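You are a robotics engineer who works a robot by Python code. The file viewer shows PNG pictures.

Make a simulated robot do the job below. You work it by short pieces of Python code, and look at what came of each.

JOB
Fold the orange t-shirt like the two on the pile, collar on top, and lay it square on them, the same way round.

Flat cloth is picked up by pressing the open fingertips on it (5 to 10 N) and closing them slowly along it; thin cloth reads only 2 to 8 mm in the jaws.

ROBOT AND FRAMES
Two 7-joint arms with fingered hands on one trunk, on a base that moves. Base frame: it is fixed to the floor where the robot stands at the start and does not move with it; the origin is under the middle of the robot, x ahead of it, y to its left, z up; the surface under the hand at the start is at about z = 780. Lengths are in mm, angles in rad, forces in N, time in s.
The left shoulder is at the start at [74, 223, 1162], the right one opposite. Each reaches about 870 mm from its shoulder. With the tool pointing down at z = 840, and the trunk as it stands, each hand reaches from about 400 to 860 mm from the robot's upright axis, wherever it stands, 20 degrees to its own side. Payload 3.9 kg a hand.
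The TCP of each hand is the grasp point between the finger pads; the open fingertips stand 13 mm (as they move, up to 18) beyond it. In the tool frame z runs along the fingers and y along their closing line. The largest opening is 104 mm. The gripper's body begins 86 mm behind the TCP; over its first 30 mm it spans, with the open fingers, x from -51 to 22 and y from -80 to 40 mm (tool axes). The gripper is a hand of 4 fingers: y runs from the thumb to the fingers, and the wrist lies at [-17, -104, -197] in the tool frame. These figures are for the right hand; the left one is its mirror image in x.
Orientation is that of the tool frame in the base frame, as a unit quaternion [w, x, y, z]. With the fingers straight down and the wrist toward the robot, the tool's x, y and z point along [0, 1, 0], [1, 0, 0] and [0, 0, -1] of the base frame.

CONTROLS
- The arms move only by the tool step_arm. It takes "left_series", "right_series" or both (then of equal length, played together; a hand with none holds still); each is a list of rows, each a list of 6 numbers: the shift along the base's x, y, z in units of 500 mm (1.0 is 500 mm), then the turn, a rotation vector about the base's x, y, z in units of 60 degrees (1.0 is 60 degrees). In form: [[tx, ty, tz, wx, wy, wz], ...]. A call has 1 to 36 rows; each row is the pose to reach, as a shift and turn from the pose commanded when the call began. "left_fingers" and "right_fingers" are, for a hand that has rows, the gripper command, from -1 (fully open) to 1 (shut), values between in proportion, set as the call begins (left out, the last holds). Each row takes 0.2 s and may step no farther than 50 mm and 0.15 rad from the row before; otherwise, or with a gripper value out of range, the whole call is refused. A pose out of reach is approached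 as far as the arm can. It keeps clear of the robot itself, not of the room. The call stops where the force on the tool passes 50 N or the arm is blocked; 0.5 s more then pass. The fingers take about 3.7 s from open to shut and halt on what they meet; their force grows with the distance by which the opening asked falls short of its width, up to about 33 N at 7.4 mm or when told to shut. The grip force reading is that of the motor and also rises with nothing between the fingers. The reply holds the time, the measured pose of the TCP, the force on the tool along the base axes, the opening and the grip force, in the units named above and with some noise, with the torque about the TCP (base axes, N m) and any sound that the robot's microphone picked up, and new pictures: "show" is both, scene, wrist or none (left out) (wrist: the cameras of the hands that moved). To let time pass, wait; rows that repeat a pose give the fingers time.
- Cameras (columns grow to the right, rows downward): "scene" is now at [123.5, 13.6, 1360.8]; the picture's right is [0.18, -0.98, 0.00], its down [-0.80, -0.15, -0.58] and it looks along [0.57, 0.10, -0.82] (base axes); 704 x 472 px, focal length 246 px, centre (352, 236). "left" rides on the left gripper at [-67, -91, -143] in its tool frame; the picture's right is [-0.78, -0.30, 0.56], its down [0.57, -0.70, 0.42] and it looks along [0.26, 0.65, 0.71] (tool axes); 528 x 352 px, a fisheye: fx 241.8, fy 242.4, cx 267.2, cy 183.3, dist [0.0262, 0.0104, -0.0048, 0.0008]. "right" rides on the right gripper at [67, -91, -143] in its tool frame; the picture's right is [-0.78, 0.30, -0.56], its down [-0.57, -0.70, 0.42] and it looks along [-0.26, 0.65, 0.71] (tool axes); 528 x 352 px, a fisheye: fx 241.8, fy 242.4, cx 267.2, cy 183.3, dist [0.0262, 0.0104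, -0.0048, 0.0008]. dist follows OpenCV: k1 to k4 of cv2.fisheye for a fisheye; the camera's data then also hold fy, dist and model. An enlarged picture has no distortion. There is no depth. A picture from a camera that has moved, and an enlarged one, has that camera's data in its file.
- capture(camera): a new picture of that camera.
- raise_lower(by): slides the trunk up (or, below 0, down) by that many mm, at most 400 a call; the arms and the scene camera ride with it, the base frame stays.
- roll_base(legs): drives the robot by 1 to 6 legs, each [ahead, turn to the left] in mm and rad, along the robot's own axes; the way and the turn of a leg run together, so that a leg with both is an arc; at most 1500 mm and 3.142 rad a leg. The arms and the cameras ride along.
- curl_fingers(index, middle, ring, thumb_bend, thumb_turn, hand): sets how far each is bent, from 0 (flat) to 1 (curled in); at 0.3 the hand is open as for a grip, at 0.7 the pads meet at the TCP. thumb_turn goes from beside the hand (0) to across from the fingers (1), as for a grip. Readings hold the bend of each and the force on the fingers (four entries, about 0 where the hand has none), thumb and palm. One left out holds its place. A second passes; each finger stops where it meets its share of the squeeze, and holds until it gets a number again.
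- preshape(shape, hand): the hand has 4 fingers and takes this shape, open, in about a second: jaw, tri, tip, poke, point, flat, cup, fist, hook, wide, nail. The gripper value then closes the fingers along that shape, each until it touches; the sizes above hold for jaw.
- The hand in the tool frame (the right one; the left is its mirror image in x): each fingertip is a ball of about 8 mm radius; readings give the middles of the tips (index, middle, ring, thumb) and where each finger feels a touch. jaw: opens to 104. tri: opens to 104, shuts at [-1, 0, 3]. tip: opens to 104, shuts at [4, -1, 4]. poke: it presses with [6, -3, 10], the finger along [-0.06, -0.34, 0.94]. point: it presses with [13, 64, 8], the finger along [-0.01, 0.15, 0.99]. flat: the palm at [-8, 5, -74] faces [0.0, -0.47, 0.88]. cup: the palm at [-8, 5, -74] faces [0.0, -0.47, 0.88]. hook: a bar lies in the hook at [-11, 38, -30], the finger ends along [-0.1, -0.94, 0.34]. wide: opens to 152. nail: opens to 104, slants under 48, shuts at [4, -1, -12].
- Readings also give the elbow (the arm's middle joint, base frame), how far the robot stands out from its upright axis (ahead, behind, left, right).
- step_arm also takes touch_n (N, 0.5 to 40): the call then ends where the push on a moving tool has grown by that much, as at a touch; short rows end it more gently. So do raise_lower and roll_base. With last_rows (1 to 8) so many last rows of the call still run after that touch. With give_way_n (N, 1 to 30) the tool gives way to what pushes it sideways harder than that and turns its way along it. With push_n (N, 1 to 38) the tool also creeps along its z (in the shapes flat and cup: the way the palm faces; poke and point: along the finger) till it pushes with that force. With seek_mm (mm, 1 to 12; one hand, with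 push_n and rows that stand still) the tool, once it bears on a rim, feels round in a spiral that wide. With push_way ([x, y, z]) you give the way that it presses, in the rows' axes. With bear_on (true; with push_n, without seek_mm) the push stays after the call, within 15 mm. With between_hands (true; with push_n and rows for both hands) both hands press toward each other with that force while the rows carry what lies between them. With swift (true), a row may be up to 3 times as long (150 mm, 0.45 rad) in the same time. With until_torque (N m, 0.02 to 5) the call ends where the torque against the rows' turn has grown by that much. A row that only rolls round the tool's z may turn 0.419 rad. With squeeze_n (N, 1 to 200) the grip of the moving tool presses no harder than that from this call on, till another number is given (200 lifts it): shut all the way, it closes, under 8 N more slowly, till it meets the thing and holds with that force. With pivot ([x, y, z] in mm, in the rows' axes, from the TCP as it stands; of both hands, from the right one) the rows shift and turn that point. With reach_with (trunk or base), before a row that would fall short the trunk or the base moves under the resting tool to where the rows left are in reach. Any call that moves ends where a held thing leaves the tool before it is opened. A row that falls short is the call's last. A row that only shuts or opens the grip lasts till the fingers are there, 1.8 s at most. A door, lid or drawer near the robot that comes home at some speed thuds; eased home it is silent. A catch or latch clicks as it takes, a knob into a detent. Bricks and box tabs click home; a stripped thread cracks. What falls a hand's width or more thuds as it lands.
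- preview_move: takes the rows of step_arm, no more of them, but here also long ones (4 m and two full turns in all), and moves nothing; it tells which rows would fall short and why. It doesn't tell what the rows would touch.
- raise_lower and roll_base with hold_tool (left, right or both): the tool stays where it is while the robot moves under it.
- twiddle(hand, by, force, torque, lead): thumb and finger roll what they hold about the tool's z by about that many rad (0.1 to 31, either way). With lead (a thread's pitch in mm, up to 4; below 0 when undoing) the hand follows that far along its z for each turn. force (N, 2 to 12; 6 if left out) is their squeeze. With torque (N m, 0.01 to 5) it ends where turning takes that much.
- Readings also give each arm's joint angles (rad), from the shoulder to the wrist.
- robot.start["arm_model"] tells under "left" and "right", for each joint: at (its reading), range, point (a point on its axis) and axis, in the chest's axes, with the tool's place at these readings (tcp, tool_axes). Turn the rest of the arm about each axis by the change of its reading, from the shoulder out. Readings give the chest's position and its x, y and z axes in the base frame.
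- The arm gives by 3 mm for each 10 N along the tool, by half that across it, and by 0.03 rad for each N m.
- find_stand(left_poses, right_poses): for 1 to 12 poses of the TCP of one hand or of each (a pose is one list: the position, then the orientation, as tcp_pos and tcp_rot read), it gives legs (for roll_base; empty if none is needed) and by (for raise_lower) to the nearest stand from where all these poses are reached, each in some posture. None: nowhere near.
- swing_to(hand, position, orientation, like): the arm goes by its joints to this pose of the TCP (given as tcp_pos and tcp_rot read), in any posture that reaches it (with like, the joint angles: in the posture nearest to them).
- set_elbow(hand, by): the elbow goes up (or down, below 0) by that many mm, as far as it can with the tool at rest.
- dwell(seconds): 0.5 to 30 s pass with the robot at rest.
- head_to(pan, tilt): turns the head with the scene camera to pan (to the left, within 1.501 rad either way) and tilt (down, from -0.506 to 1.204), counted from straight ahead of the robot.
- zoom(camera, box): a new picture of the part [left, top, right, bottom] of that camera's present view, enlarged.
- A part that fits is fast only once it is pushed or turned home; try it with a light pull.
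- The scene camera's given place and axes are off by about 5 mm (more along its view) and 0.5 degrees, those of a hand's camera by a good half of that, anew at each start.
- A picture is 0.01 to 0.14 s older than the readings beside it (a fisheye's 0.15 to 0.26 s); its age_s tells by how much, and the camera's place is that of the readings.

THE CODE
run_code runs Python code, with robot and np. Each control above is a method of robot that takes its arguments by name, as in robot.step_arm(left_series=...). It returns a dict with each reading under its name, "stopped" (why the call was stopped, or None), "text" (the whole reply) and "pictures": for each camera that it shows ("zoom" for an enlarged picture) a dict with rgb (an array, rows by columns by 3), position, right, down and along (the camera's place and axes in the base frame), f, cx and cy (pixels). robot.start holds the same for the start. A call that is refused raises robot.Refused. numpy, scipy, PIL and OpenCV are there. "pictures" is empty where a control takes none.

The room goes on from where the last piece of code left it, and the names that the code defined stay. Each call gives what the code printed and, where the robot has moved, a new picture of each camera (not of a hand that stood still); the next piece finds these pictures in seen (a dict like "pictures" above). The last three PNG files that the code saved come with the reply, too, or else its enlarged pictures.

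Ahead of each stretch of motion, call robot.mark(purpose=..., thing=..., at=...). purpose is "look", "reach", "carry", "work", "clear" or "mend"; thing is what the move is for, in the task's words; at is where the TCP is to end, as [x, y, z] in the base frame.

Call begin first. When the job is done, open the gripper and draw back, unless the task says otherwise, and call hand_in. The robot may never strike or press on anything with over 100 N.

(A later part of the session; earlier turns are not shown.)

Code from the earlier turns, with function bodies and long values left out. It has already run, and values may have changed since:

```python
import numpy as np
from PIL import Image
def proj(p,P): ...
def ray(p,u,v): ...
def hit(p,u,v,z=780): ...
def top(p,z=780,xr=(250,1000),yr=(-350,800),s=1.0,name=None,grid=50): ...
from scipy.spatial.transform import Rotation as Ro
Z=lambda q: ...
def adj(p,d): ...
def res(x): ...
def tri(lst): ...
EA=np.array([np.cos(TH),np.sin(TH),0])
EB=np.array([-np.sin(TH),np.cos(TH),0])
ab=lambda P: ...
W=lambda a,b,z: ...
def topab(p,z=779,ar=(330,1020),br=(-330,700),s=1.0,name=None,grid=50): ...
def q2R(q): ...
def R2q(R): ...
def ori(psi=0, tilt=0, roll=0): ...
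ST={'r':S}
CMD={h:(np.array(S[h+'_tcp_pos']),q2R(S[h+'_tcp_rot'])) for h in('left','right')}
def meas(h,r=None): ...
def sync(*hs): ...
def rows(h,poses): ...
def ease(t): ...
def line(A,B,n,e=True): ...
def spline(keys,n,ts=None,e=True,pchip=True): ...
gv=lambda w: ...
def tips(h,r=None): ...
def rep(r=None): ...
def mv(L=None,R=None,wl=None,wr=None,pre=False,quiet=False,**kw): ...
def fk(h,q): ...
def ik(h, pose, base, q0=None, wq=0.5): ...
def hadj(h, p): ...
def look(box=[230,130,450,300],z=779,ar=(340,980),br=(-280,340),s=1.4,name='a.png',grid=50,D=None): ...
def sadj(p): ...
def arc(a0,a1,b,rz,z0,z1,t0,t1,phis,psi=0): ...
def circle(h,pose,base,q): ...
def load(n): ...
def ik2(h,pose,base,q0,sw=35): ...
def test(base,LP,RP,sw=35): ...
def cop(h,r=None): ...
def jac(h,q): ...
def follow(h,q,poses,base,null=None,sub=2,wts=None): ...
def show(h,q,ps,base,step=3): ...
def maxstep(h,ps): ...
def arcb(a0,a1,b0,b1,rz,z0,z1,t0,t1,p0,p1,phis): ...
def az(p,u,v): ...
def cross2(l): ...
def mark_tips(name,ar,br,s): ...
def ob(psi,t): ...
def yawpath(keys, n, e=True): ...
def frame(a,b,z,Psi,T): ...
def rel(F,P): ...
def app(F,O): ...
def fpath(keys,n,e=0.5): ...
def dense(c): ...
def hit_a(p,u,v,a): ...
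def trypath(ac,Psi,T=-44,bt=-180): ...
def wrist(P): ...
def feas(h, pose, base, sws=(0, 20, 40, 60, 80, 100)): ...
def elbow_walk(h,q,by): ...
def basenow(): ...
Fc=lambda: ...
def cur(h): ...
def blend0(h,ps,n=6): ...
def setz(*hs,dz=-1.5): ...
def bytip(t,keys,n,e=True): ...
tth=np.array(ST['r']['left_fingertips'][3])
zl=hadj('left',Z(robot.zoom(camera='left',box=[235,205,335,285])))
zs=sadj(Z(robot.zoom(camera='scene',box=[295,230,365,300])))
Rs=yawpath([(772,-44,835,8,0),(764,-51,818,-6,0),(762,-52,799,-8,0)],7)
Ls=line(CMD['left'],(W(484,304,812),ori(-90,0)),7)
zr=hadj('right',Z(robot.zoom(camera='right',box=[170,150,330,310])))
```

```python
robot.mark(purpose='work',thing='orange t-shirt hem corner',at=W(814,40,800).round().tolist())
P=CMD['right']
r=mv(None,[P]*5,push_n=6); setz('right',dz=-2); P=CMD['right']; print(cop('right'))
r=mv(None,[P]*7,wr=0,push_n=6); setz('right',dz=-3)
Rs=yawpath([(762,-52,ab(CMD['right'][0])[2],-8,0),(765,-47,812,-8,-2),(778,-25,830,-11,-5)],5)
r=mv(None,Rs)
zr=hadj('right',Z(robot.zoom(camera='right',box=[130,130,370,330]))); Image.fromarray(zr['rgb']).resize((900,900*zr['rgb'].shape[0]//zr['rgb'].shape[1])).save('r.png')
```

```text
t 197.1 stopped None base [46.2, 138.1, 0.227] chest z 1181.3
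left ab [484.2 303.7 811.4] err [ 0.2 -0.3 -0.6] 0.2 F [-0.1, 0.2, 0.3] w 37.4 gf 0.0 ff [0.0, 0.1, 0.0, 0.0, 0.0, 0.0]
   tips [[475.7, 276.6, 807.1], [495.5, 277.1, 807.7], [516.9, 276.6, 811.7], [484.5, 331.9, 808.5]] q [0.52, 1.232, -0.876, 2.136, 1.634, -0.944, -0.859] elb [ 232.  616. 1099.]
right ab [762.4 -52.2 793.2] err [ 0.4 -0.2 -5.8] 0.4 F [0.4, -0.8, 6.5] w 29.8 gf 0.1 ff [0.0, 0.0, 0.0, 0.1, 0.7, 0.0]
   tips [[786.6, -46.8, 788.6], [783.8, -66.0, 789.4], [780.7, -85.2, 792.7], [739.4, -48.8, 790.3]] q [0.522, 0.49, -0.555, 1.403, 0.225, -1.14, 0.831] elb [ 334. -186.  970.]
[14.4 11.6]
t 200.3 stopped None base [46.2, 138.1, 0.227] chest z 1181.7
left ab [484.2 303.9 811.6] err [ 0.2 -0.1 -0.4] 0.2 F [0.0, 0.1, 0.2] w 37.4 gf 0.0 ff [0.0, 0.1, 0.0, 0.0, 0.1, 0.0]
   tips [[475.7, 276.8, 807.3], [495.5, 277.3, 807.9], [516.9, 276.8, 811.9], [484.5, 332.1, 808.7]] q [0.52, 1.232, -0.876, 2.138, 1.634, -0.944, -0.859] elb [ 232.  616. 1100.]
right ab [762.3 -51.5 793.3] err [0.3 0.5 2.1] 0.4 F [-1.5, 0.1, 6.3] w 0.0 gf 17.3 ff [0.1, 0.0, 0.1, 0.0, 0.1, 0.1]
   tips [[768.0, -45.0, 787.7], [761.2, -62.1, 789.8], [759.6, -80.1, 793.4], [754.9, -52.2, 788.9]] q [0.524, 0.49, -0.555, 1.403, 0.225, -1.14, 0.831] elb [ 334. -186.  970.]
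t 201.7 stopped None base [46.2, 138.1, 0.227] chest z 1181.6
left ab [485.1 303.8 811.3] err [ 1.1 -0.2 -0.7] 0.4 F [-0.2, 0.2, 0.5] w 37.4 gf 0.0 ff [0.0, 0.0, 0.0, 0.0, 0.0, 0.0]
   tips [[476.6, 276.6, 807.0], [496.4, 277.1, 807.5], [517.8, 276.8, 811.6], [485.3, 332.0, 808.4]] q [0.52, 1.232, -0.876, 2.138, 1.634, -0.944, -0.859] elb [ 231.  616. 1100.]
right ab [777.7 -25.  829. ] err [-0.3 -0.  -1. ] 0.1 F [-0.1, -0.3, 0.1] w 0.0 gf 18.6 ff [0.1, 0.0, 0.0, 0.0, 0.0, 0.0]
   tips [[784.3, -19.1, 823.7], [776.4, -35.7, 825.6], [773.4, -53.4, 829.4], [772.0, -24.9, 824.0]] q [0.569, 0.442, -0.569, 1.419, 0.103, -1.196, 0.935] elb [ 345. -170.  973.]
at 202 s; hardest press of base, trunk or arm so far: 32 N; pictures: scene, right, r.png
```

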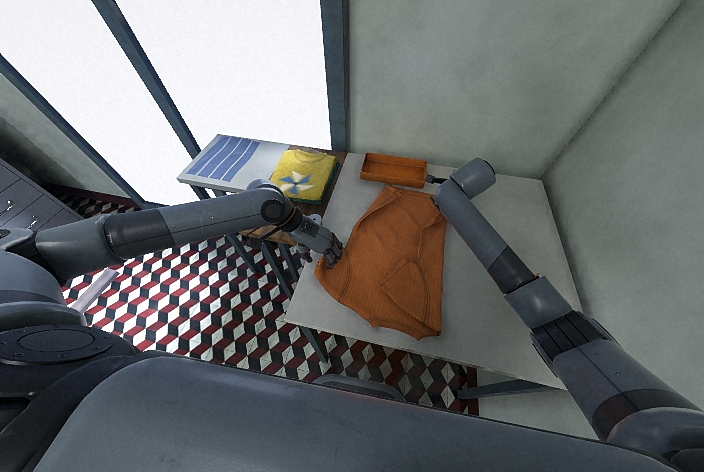

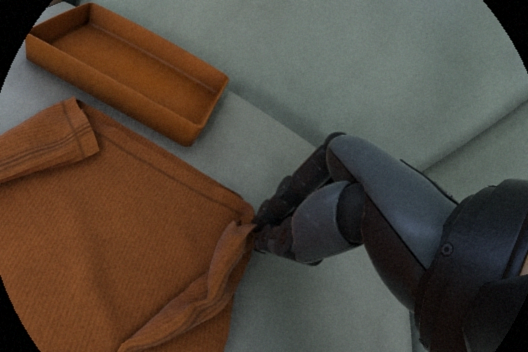

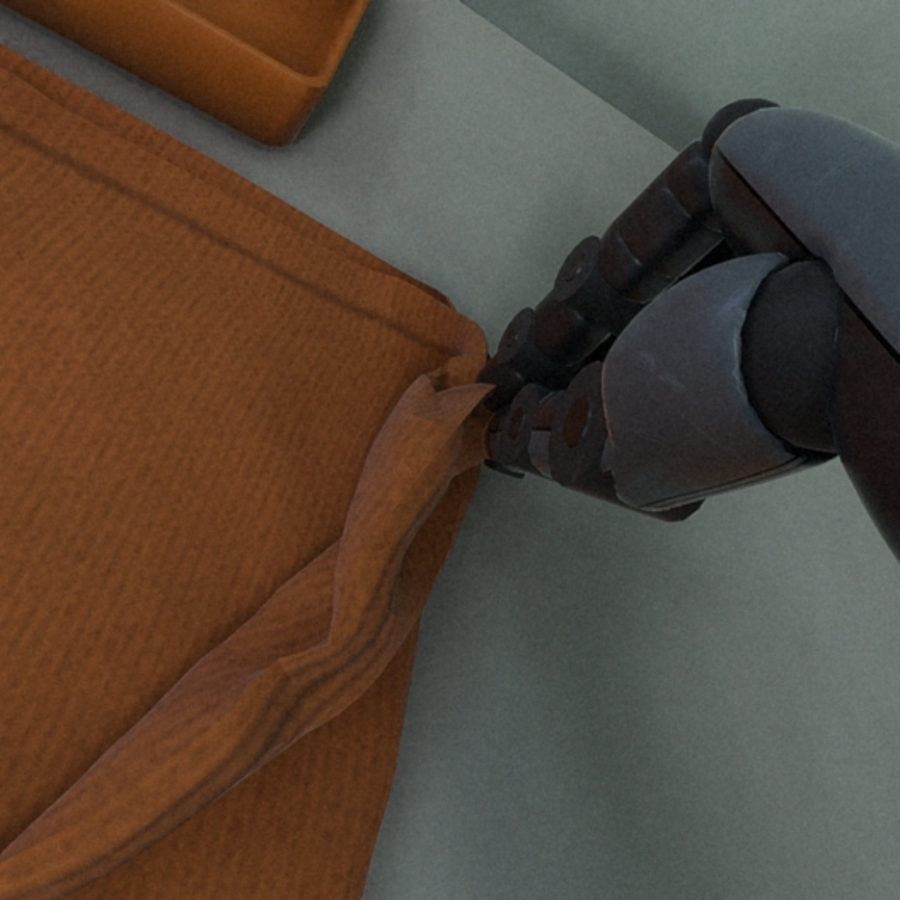

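```python
Rs=yawpath([(778,-25,830,-11,-5),(797,5,826,-15,-9),(812,30,814,-19,-12),(816,40,804,-20,-13)],8)
r=mv(None,Rs)
zr=hadj('right',Z(robot.zoom(camera='right',box=[110,110,390,352]))); Image.fromarray(zr['rgb']).resize((900,900*zr['rgb'].shape[0]//zr['rgb'].shape[1])).save('r.png')
look(box=[270,150,470,350],ar=(320,920),br=(-120,400),s=1.6); mark_tips('a.png',(320,920),(-120,400),1.6)
```

```text
t 203.7 stopped None base [46.2, 138.1, 0.227] chest z 1181.6
left ab [485.  303.6 811.3] err [ 1.  -0.4 -0.7] 0.2 F [-0.2, 0.1, 0.5] w 37.4 gf 0.0 ff [0.0, 0.0, 0.0, 0.1, 0.0, 0.0]
   tips [[476.5, 276.5, 807.0], [496.3, 276.9, 807.6], [517.7, 276.5, 811.6], [485.3, 331.8, 808.4]] q [0.52, 1.232, -0.876, 2.138, 1.634, -0.944, -0.859] elb [ 232.  616. 1100.]
right ab [815.5  39.8 803.8] err [-0.5 -0.2 -0.2] 0.3 F [-0.2, -0.1, 0.4] w 0.0 gf 18.4 ff [0.1, 0.0, 0.1, 0.1, 0.1, 0.0]
   tips [[823.5, 44.5, 799.3], [812.9, 29.4, 800.6], [806.7, 12.5, 804.3], [810.5, 40.8, 798.9]] q [0.716, 0.229, -0.691, 1.045, -0.192, -1.11, 1.278] elb [372. -97. 982.]
at 204 s; hardest press of base, trunk or arm so far: 32 N; pictures: scene, right, r.png, a.png
```

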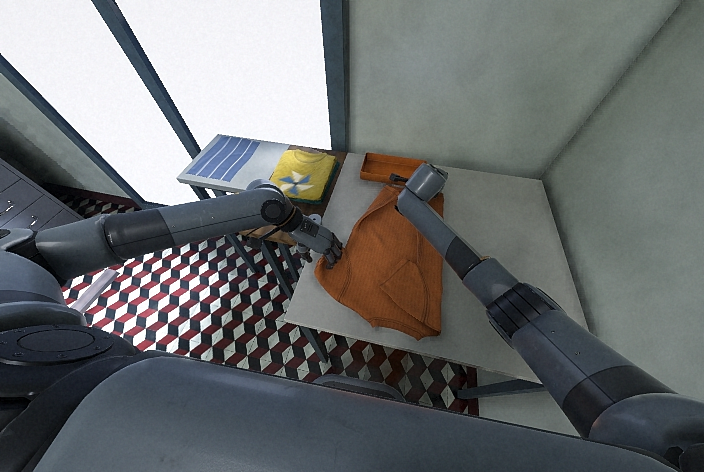

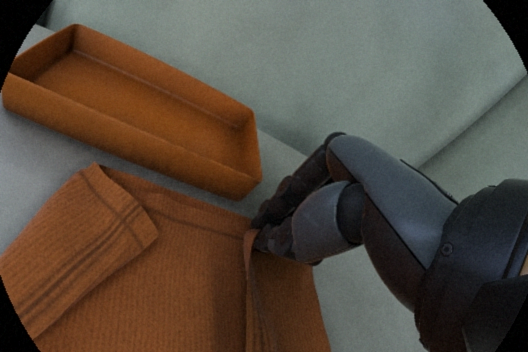

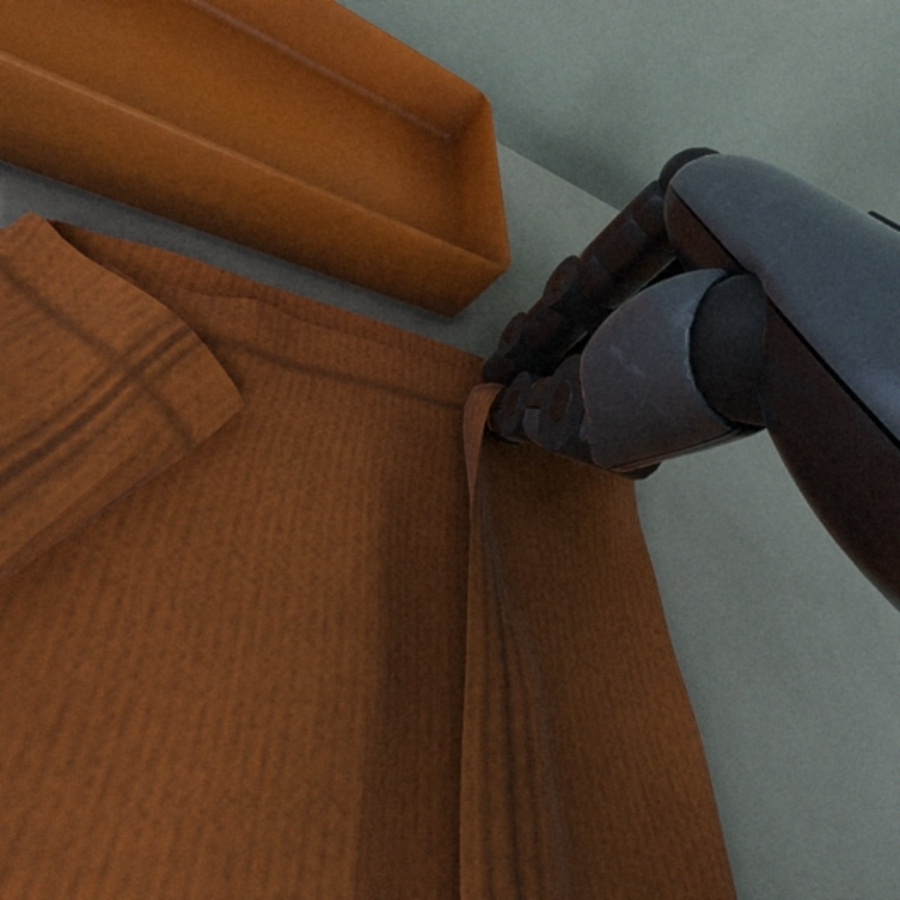

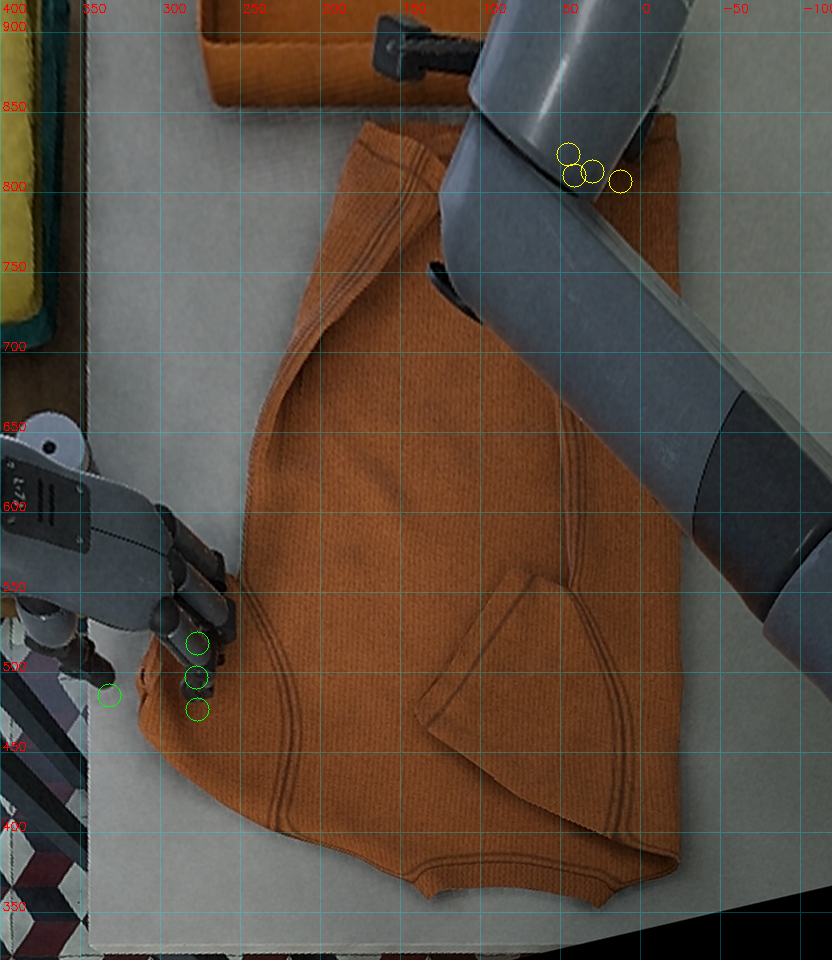

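```python
robot.mark(purpose='clear',thing='orange t-shirt hem corner',at=W(800,70,830).round().tolist())
Rs=yawpath([(816,40,804,-20,-13),(810,46,804,-20,-13),(807,56,809,-18,-13)],5,e=False)
r=mv(None,Rs,wr=22,quiet=True); print(r['stopped'],r['right_contact_force'],r['right_grip_width'])
robot.mark(purpose='reach',thing='orange t-shirt left side',at=W(668,222,835).round().tolist())
Rs=yawpath([(807,56,809,-18,-13),(795,75,836,-6,-11),(730,160,850,40,-4),(672,218,842,72,0)],16)
print(maxstep('right',Rs))
r=mv(None,Rs,wr=46)
zr=hadj('right',Z(robot.zoom(camera='right',box=[110,110,390,352]))); Image.fromarray(zr['rgb']).resize((900,900*zr['rgb'].shape[0]//zr['rgb'].shape[1])).save('r.png')
ps_=look(box=[270,150,470,350],ar=(320,920),br=(-120,400),s=1.6); mark_tips('a.png',(320,920),(-120,400),1.6)
```

```text
None [0.1, -0.4, 0.1] 22.8
(np.float64(17.7), 0.129)
t 208.8 stopped None base [46.2, 138.1, 0.227] chest z 1181.4
left ab [484.9 303.7 811.3] err [ 0.9 -0.3 -0.7] 0.3 F [-0.1, 0.2, 0.4] w 37.4 gf 0.1 ff [0.1, 0.0, 0.1, 0.0, 0.1, 0.0]
   tips [[476.4, 276.6, 807.0], [496.2, 277.0, 807.5], [517.6, 276.6, 811.6], [485.2, 331.9, 808.4]] q [0.52, 1.232, -0.876, 2.138, 1.634, -0.946, -0.859] elb [ 231.  616. 1099.]
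right ab [671.9 219.  841.6] err [-0.1  1.  -0.4] 0.2 F [0.1, -0.3, 0.1] w 44.2 gf 0.0 ff [0.1, 0.0, 0.0, 0.0, 0.0, 0.1]
   tips [[671.6, 250.5, 837.0], [691.1, 243.8, 837.5], [712.3, 238.6, 841.6], [661.9, 188.3, 838.8]] q [0.846, 0.384, -0.834, 1.44, 1.056, -1.091, -0.293] elb [ 400. -127. 1019.]
at 209 s; hardest press of base, trunk or arm so far: 32 N; pictures: scene, right, r.png, a.png
```

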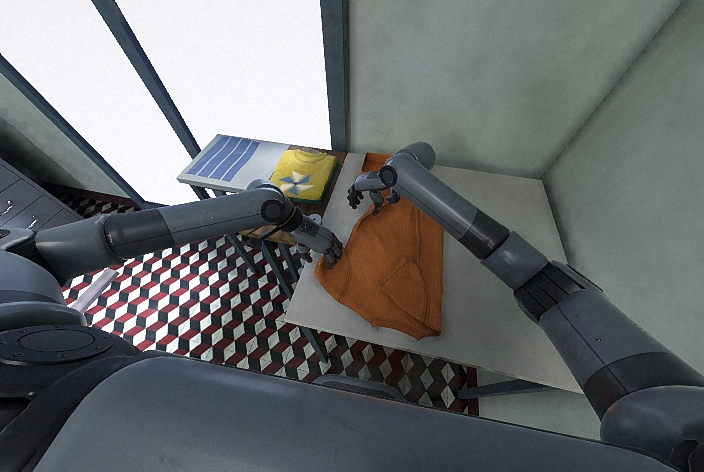

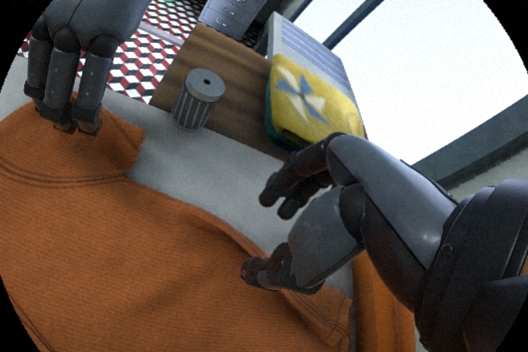

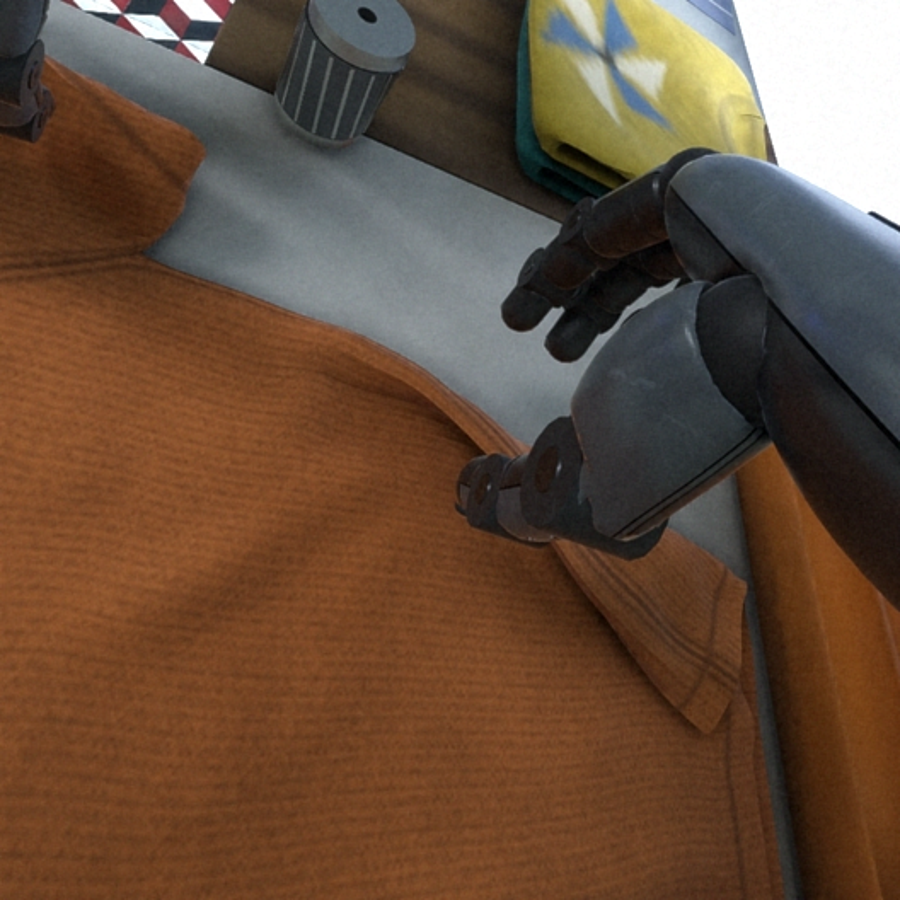

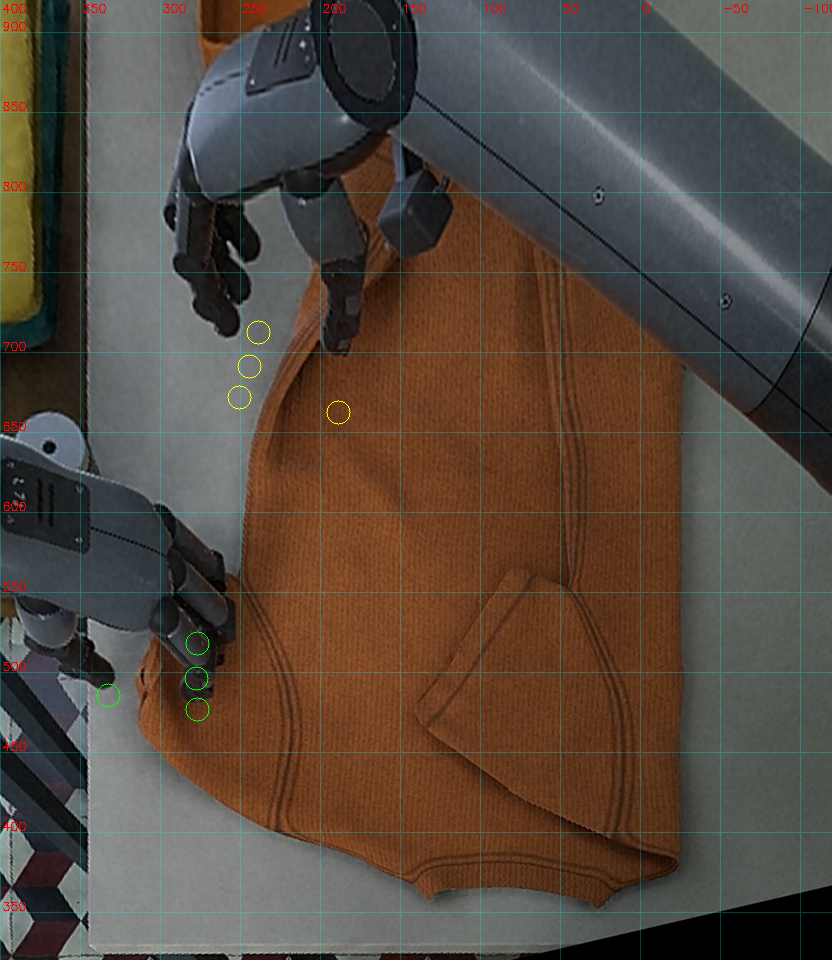

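```python
robot.mark(purpose='reach',thing='orange t-shirt left side',at=W(668,235,795).round().tolist())
Rs=yawpath([(672,218,842,72,0),(669,233,828,85,0),(668,235,799,87,0)],8)
Ls=line(CMD['left'],(W(481,303,799),ori(-90,0)),8)
r=mv(Ls,Rs,wr=35,quiet=True); print(r['stopped'])
PL,PR=CMD['left'],CMD['right']
r=mv([PL]*5,[PR]*5,push_n=7); setz('left','right',dz=-2.5); print(cop('left'),cop('right'))
zr=hadj('right',Z(robot.zoom(camera='right',box=[170,150,350,330]))); Image.fromarray(zr['rgb']).resize((800,800*zr['rgb'].shape[0]//zr['rgb'].shape[1])).save('r.png')
zl=hadj('left',Z(robot.zoom(camera='left',box=[200,150,380,330]))); Image.fromarray(zl['rgb']).resize((800,800*zl['rgb'].shape[0]//zl['rgb'].shape[1])).save('l.png')
ps_=look(box=[270,150,470,350],ar=(320,920),br=(-120,400),s=1.6); mark_tips('a.png',(320,920),(-120,400),1.6)
```

```text
None
t 212.4 stopped None base [46.2, 138.1, 0.227] chest z 1181.4
left ab [481.8 301.9 793.8] err [ 0.8 -1.1 -5.2] 0.5 F [0.1, 0.5, 6.8] w 37.4 gf 0.1 ff [0.1, 0.0, 0.1, 0.0, 0.0, 0.0]
   tips [[472.6, 276.1, 789.2], [493.5, 276.7, 790.2], [514.5, 274.9, 794.4], [482.1, 330.1, 790.7]] q [0.515, 1.215, -0.918, 2.114, 1.613, -0.908, -0.88] elb [ 232.  614. 1094.]
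right ab [667.1 235.1 793.3] err [-0.9  0.1 -5.7] 0.3 F [-0.1, -0.6, 8.1] w 35.3 gf 0.1 ff [0.0, 0.1, 0.0, 0.1, 0.1, 0.0]
   tips [[659.4, 260.8, 789.3], [679.9, 259.3, 788.7], [700.4, 259.5, 793.4], [666.0, 208.0, 789.8]] q [0.904, 0.269, -0.86, 1.175, 1.244, -1.079, -0.7] elb [ 408.  -91. 1024.]
[  8.  -23.7] [ -3.4 -28.2]
at 212 s; hardest press of base, trunk or arm so far: 32 N; pictures: scene, right, left, r.png, l.png, a.png
```

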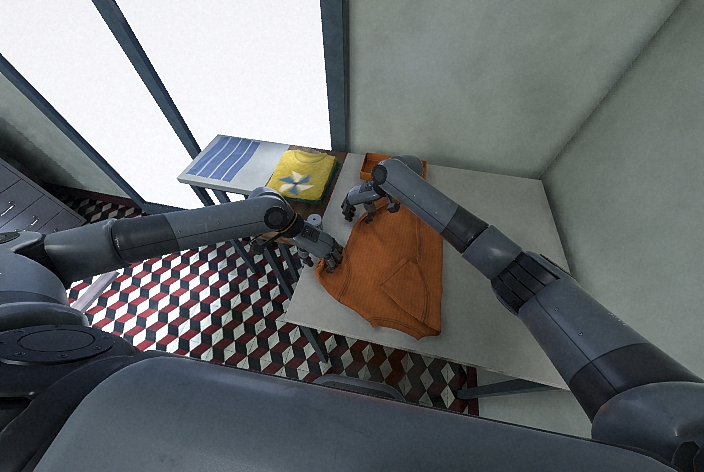

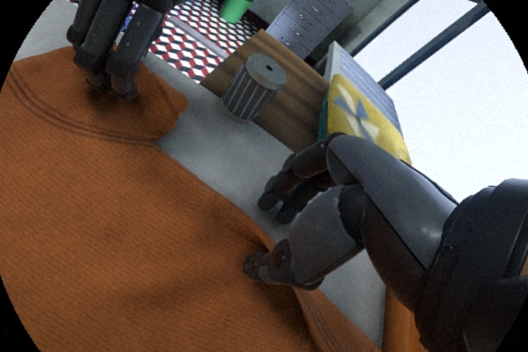

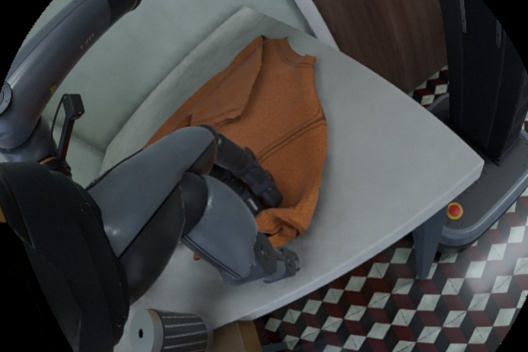

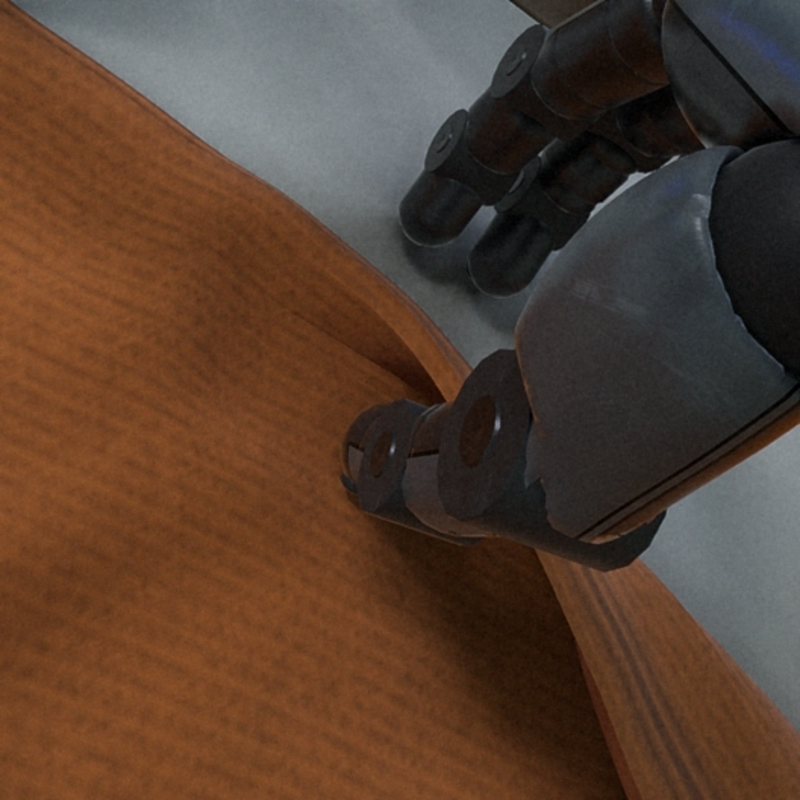

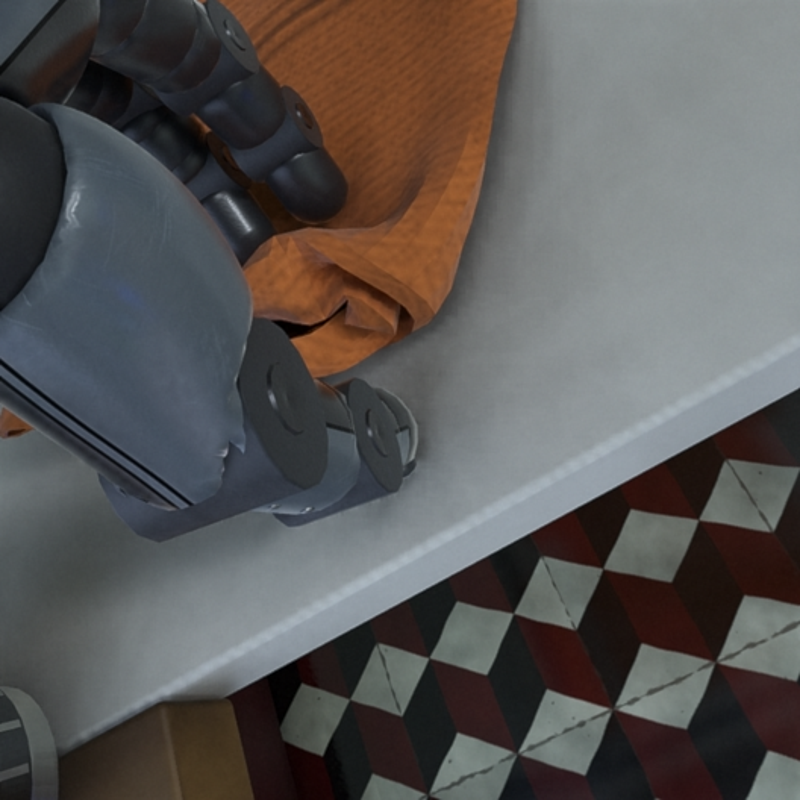

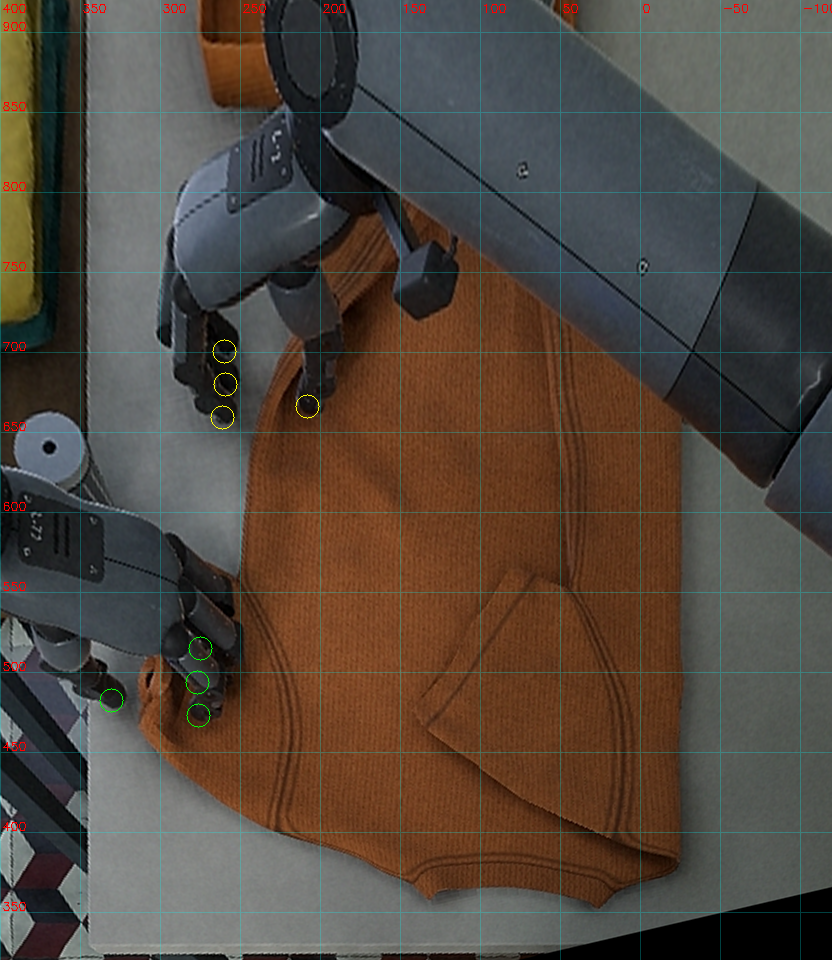

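```python
robot.mark(purpose='work',thing='orange t-shirt left side',at=W(481,70,803).round().tolist())
PL,PR=CMD['left'],CMD['right']
Ls=line(PL,(PL[0]-16*EB,PL[1]),6,e=False); Rs=line(PR,(PR[0]-17*EB,PR[1]),6,e=False)
r=mv(Ls+[Ls[-1]]*2,Rs+[Rs[-1]]*2,wl=0,wr=0,push_n=7); setz('left','right',dz=-3)
zL=ab(CMD['left'][0]); zR=ab(CMD['right'][0]); print(zL,zR)
def foldL(ph): return arcb(481,481,zL[1],70,72,zL[2],806,0,10,-90,-90,ph)
def foldR(ph): return arcb(668,668,zR[1],137,36,zR[2],803,0,10,87,87,ph)
for p,R in foldL([0,90,180]): print(np.round(ab(p)),np.round(ab(R.apply([0,0,-100]))))
if not r['stopped']:
    ph=[6,16,28,42,54,62]
    r=mv(foldL(ph),foldR(ph))
ps_=look(box=[270,150,470,350],ar=(320,920),br=(-120,400),s=1.6); mark_tips('a.png',(320,920),(-120,400),1.6)
```

```text
t 214.5 stopped None base [46.2, 138.1, 0.227] chest z 1181.4
left ab [480.8 285.8 794.2] err [-0.2 -1.2  2.9] 0.3 F [-0.9, 1.7, 7.4] w 0.0 gf 17.8 ff [0.0, 0.0, 0.1, 0.0, 0.0, 0.1]
   tips [[473.8, 280.4, 788.5], [492.3, 280.4, 790.2], [509.4, 284.7, 792.7], [482.1, 296.0, 789.8]] q [0.531, 1.18, -0.939, 2.124, 1.562, -0.909, -0.826] elb [ 238.  609. 1087.]
right ab [667.1 220.4 794.1] err [-0.9  2.4  3.3] 0.3 F [-0.6, 1.1, 7.9] w 0.0 gf 18.0 ff [0.0, 0.0, 0.1, 0.0, 0.0, 0.0]
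   tips [[660.9, 225.2, 790.3], [678.1, 221.9, 788.3], [696.2, 219.1, 792.9], [666.2, 209.7, 790.3]] q [0.876, 0.309, -0.845, 1.22, 1.253, -1.089, -0.71] elb [ 404. -104. 1021.]
[481.  287.  791.2] [668.  218.  791.1]
[481. 287. 791.] [  0.   0. 100.]
[481. 178. 871.] [ -0.   9. 100.]
[481.  70. 806.] [ 0. 17. 98.]
t 216.3 stopped None base [46.2, 138.1, 0.227] chest z 1181.7
left ab [481.2 229.  858.8] err [ 0.2 -0.4  0.1] 0.2 F [-0.2, 0.3, 0.3] w 0.0 gf 17.9 ff [0.1, 0.0, 0.0, 0.0, 0.0, 0.0]
   tips [[474.2, 223.2, 853.5], [492.9, 222.5, 855.2], [510.0, 228.5, 857.7], [482.2, 238.1, 854.2]] q [0.616, 1.141, -0.888, 2.231, 1.569, -0.951, -0.642] elb [ 259.  602. 1091.]
right ab [668.  196.6 823.8] err [ 0.   0.1 -2.2] 0.3 F [-0.2, -0.2, 0.1] w 0.0 gf 17.7 ff [0.1, 0.1, 0.1, 0.0, 0.0, 0.0]
   tips [[661.8, 201.2, 819.7], [679.0, 197.7, 817.9], [697.1, 195.2, 822.6], [667.7, 186.5, 821.2]] q [0.895, 0.38, -0.838, 1.328, 1.234, -1.187, -0.632] elb [ 409. -123. 1031.]
at 216 s; hardest press of base, trunk or arm so far: 32 N; pictures: scene, right, left, a.png
```

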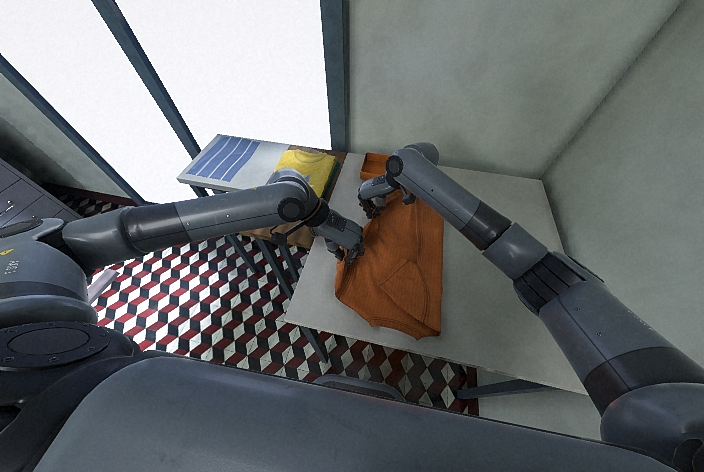

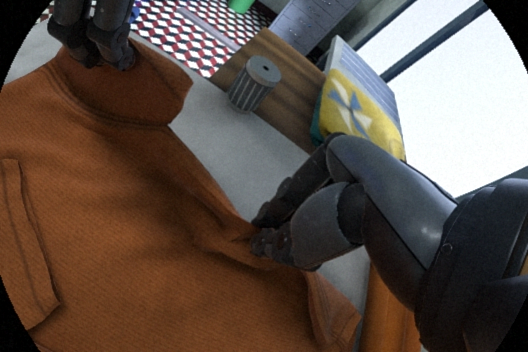

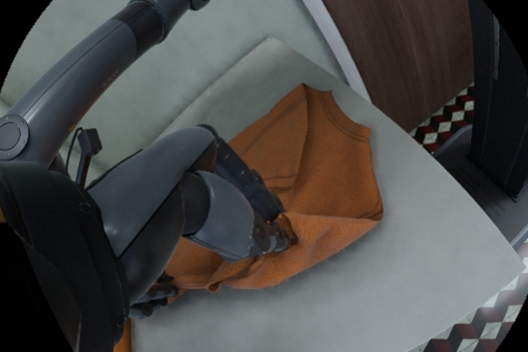

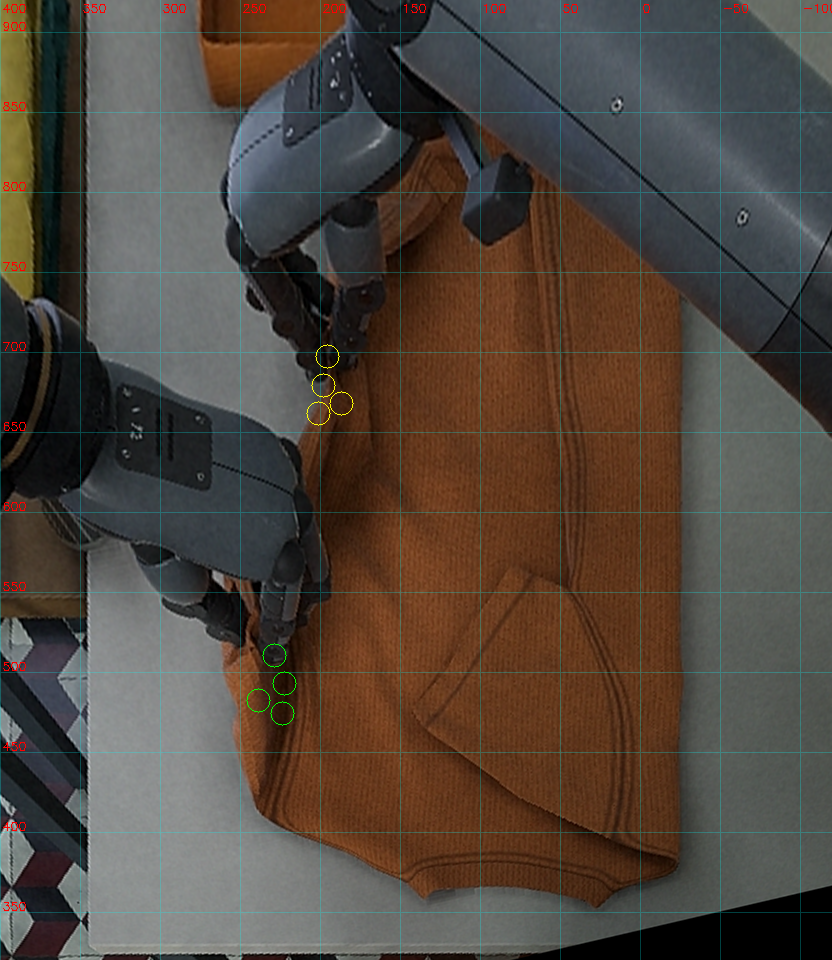

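```python
ph=[69,80,92,104,116,128,140,152,163,172,177]
def foldL(ph): return arcb(481,481,zL[1],70,72,zL[2],806,0,-8,-90,-90,ph)
# keep orientation continuous: lean gently toward the carry direction by the end
def ease_tilt(ps,psi,t0,t1):
    n=len(ps); return [(p,Ro.from_rotvec(-EA*np.radians(t0+(t1-t0)*(i+1)/n))*ori(psi,0)) for i,(p,R) in enumerate(ps)]
Ls=ease_tilt(foldL(ph),-90,3.4,-4); Rs=ease_tilt(foldR(ph),87,3.4,-4)
print(maxstep('left',Ls),maxstep('right',Rs))
r=mv(Ls,Rs)
ps_=look(box=[270,150,470,350],ar=(320,920),br=(-120,400),s=1.6); mark_tips('a.png',(320,920),(-120,400),1.6)
zr=hadj('right',Z(robot.zoom(camera='right',box=[0,30,400,352]))); Image.fromarray(zr['rgb']).resize((900,900*zr['rgb'].shape[0]//zr['rgb'].shape[1])).save('r.png')
zl=hadj('left',Z(robot.zoom(camera='left',box=[100,100,460,352]))); Image.fromarray(zl['rgb']).resize((900,900*zl['rgb'].shape[0]//zl['rgb'].shape[1])).save('l.png')
```

```text
(np.float64(22.8), 0.013) (np.float64(8.6), 0.013)
t 219.0 stopped None base [46.2, 138.1, 0.227] chest z 1181.7
left ab [482.1  69.7 810.2] err [ 1.1 -0.5  0.4] 0.2 F [-0.2, 0.2, 0.5] w 0.0 gf 17.5 ff [0.0, 0.1, 0.1, 0.0, 0.0, 0.0]
   tips [[475.1, 64.7, 804.1], [493.8, 63.7, 805.8], [510.9, 69.3, 809.3], [483.1, 79.3, 806.9]] q [0.82, 0.606, -1.21, 1.979, 1.084, -1.031, -0.223] elb [ 348.  479. 1028.]
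right ab [667.8 137.3 802.2] err [-0.2  0.3 -2.7] 0.2 F [0.1, -0.1, 0.9] w 0.0 gf 17.4 ff [0.1, 0.0, 0.1, 0.1, 0.0, 0.1]
   tips [[661.6, 142.4, 798.7], [678.8, 139.2, 796.5], [696.9, 136.2, 800.8], [667.5, 127.7, 798.3]] q [0.742, 0.501, -0.723, 1.4, 1.354, -1.143, -0.82] elb [ 381. -170. 1010.]
at 219 s; hardest press of base, trunk or arm so far: 32 N; pictures: scene, right, left, a.png, r.png, l.png
```

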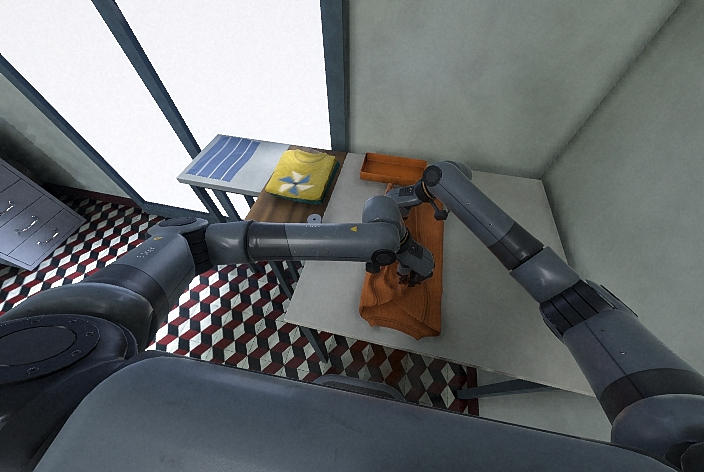

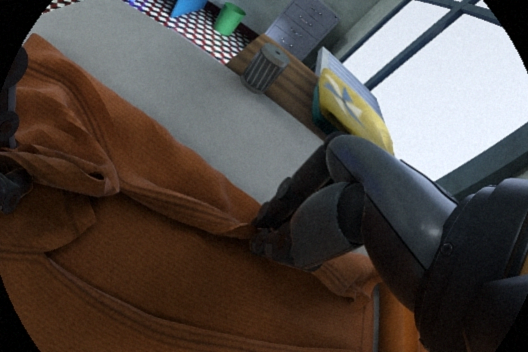

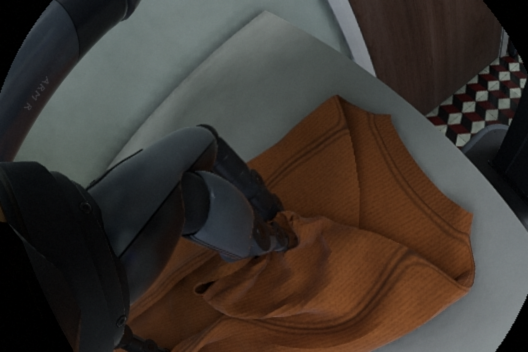

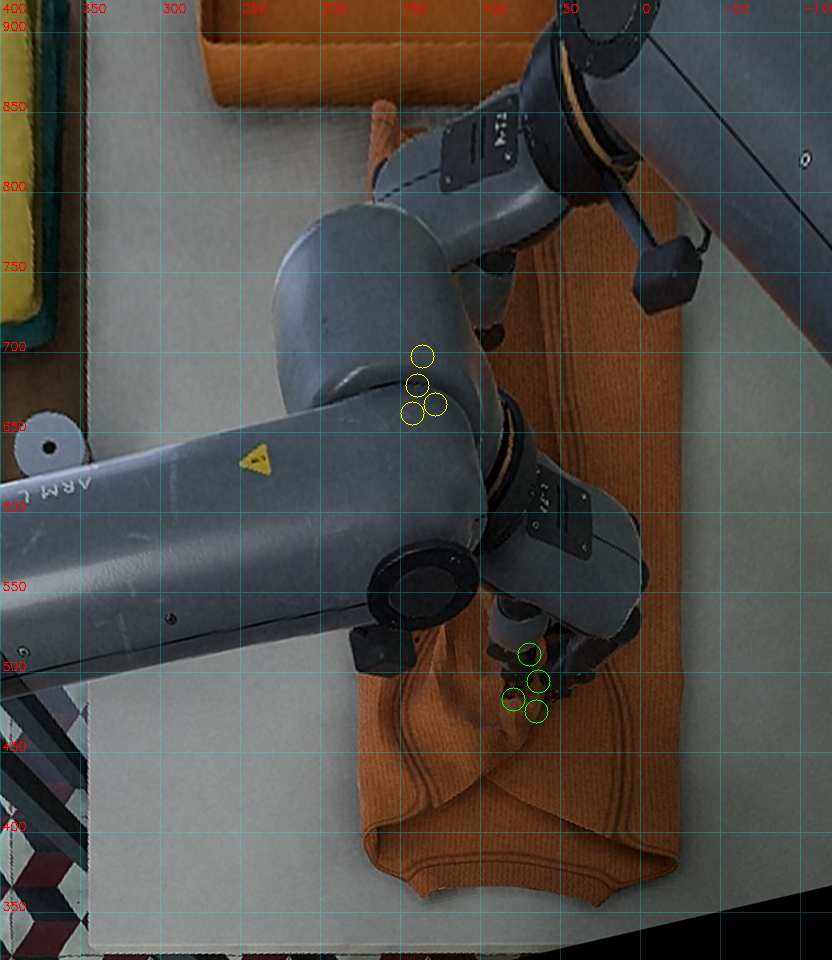

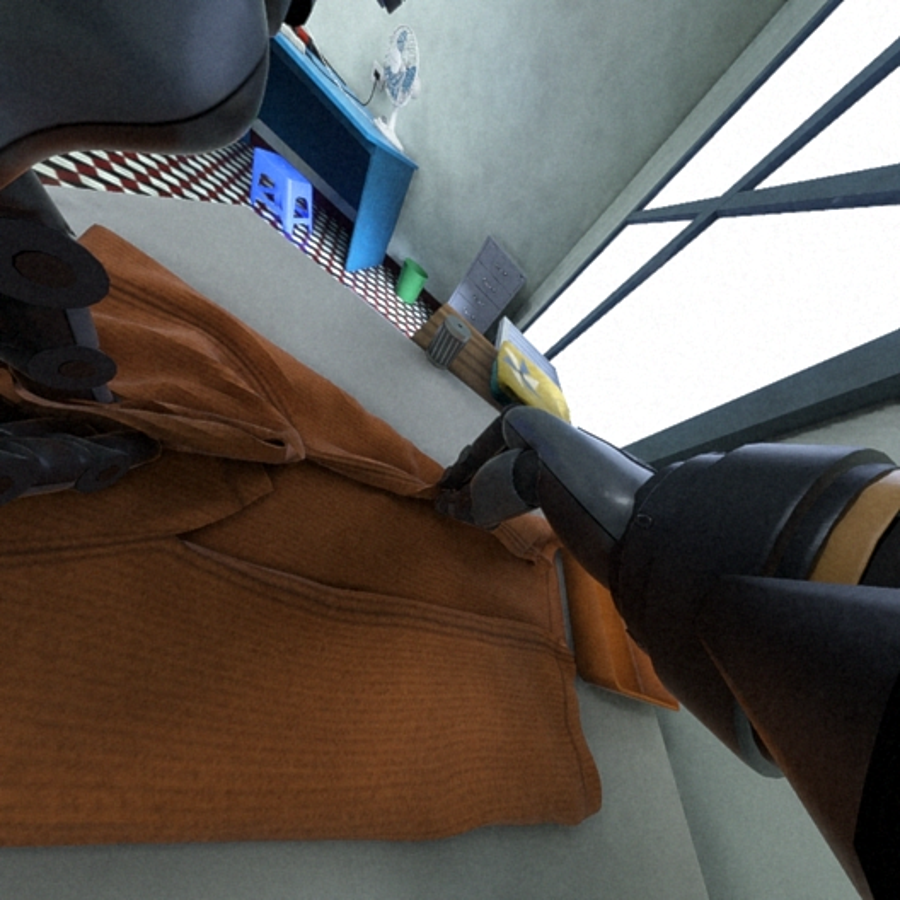

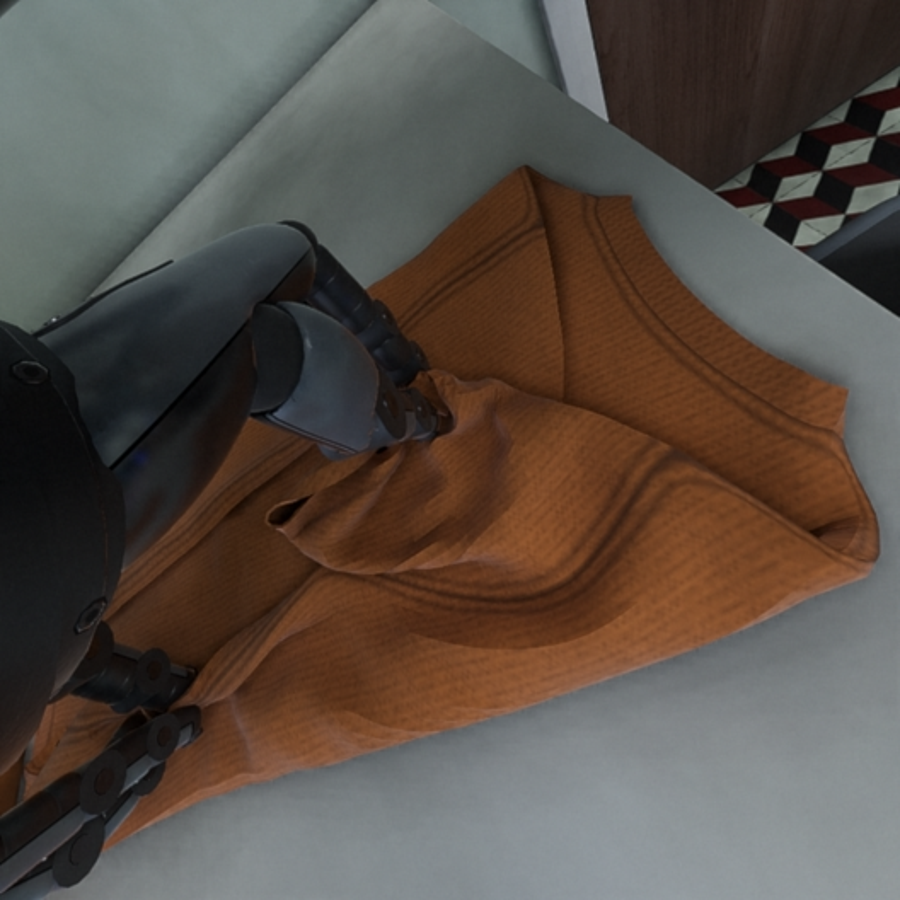

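```python
robot.mark(purpose='clear',thing='orange t-shirt left side',at=W(481,5,830).round().tolist())
Ls=yawpath([(481,70.2,809.8,-90,4),(481,52,807,-90,-6),(481,25,806,-90,-8),(481,2,809,-90,-8)],10,e=False)
Rs=yawpath([(668,137,804.9,87,-4),(668,120,804.5,87,5),(668,98,804.5,87,8),(668,76,808,87,8)],10,e=False)
r=mv(Ls,Rs,wl=28,wr=28)
zr=hadj('right',Z(robot.zoom(camera='right',box=[0,30,400,352]))); Image.fromarray(zr['rgb']).resize((900,900*zr['rgb'].shape[0]//zr['rgb'].shape[1])).save('r.png')
zl=hadj('left',Z(robot.zoom(camera='left',box=[100,100,460,352]))); Image.fromarray(zl['rgb']).resize((900,900*zl['rgb'].shape[0]//zl['rgb'].shape[1])).save('l.png')
ps_=look(box=[270,150,470,350],ar=(320,920),br=(-120,400),s=1.6); mark_tips('a.png',(320,920),(-120,400),1.6)
```

```text
t 222.4 stopped None base [46.2, 138.1, 0.227] chest z 1181.7
left ab [481.2   1.4 808.8] err [ 0.2 -0.6 -0.2] 0.2 F [-0.3, 0.5, 0.4] w 28.6 gf 0.2 ff [0.0, 0.0, 0.0, 0.1, 0.0, 0.0]
   tips [[471.9, -20.9, 807.4], [492.0, -20.7, 807.6], [512.1, -19.6, 812.3], [481.3, 24.1, 802.4]] q [0.768, 0.478, -1.197, 1.874, 1.082, -0.857, -0.284] elb [ 343.  449. 1003.]
right ab [667.4  75.8 806.5] err [-0.6 -0.2 -1.5] 0.2 F [0.0, -0.2, 0.1] w 29.8 gf 0.2 ff [0.0, 0.0, 0.1, 0.0, 0.0, 0.0]
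   tips [[658.9, 97.6, 799.8], [679.8, 96.5, 799.8], [699.7, 96.0, 803.4], [666.2, 54.0, 807.7]] q [0.768, 0.599, -0.764, 1.461, 1.286, -1.269, -0.745] elb [ 384. -193. 1027.]
at 223 s; hardest press of base, trunk or arm so far: 32 N; pictures: scene, right, left, r.png, l.png, a.png
```

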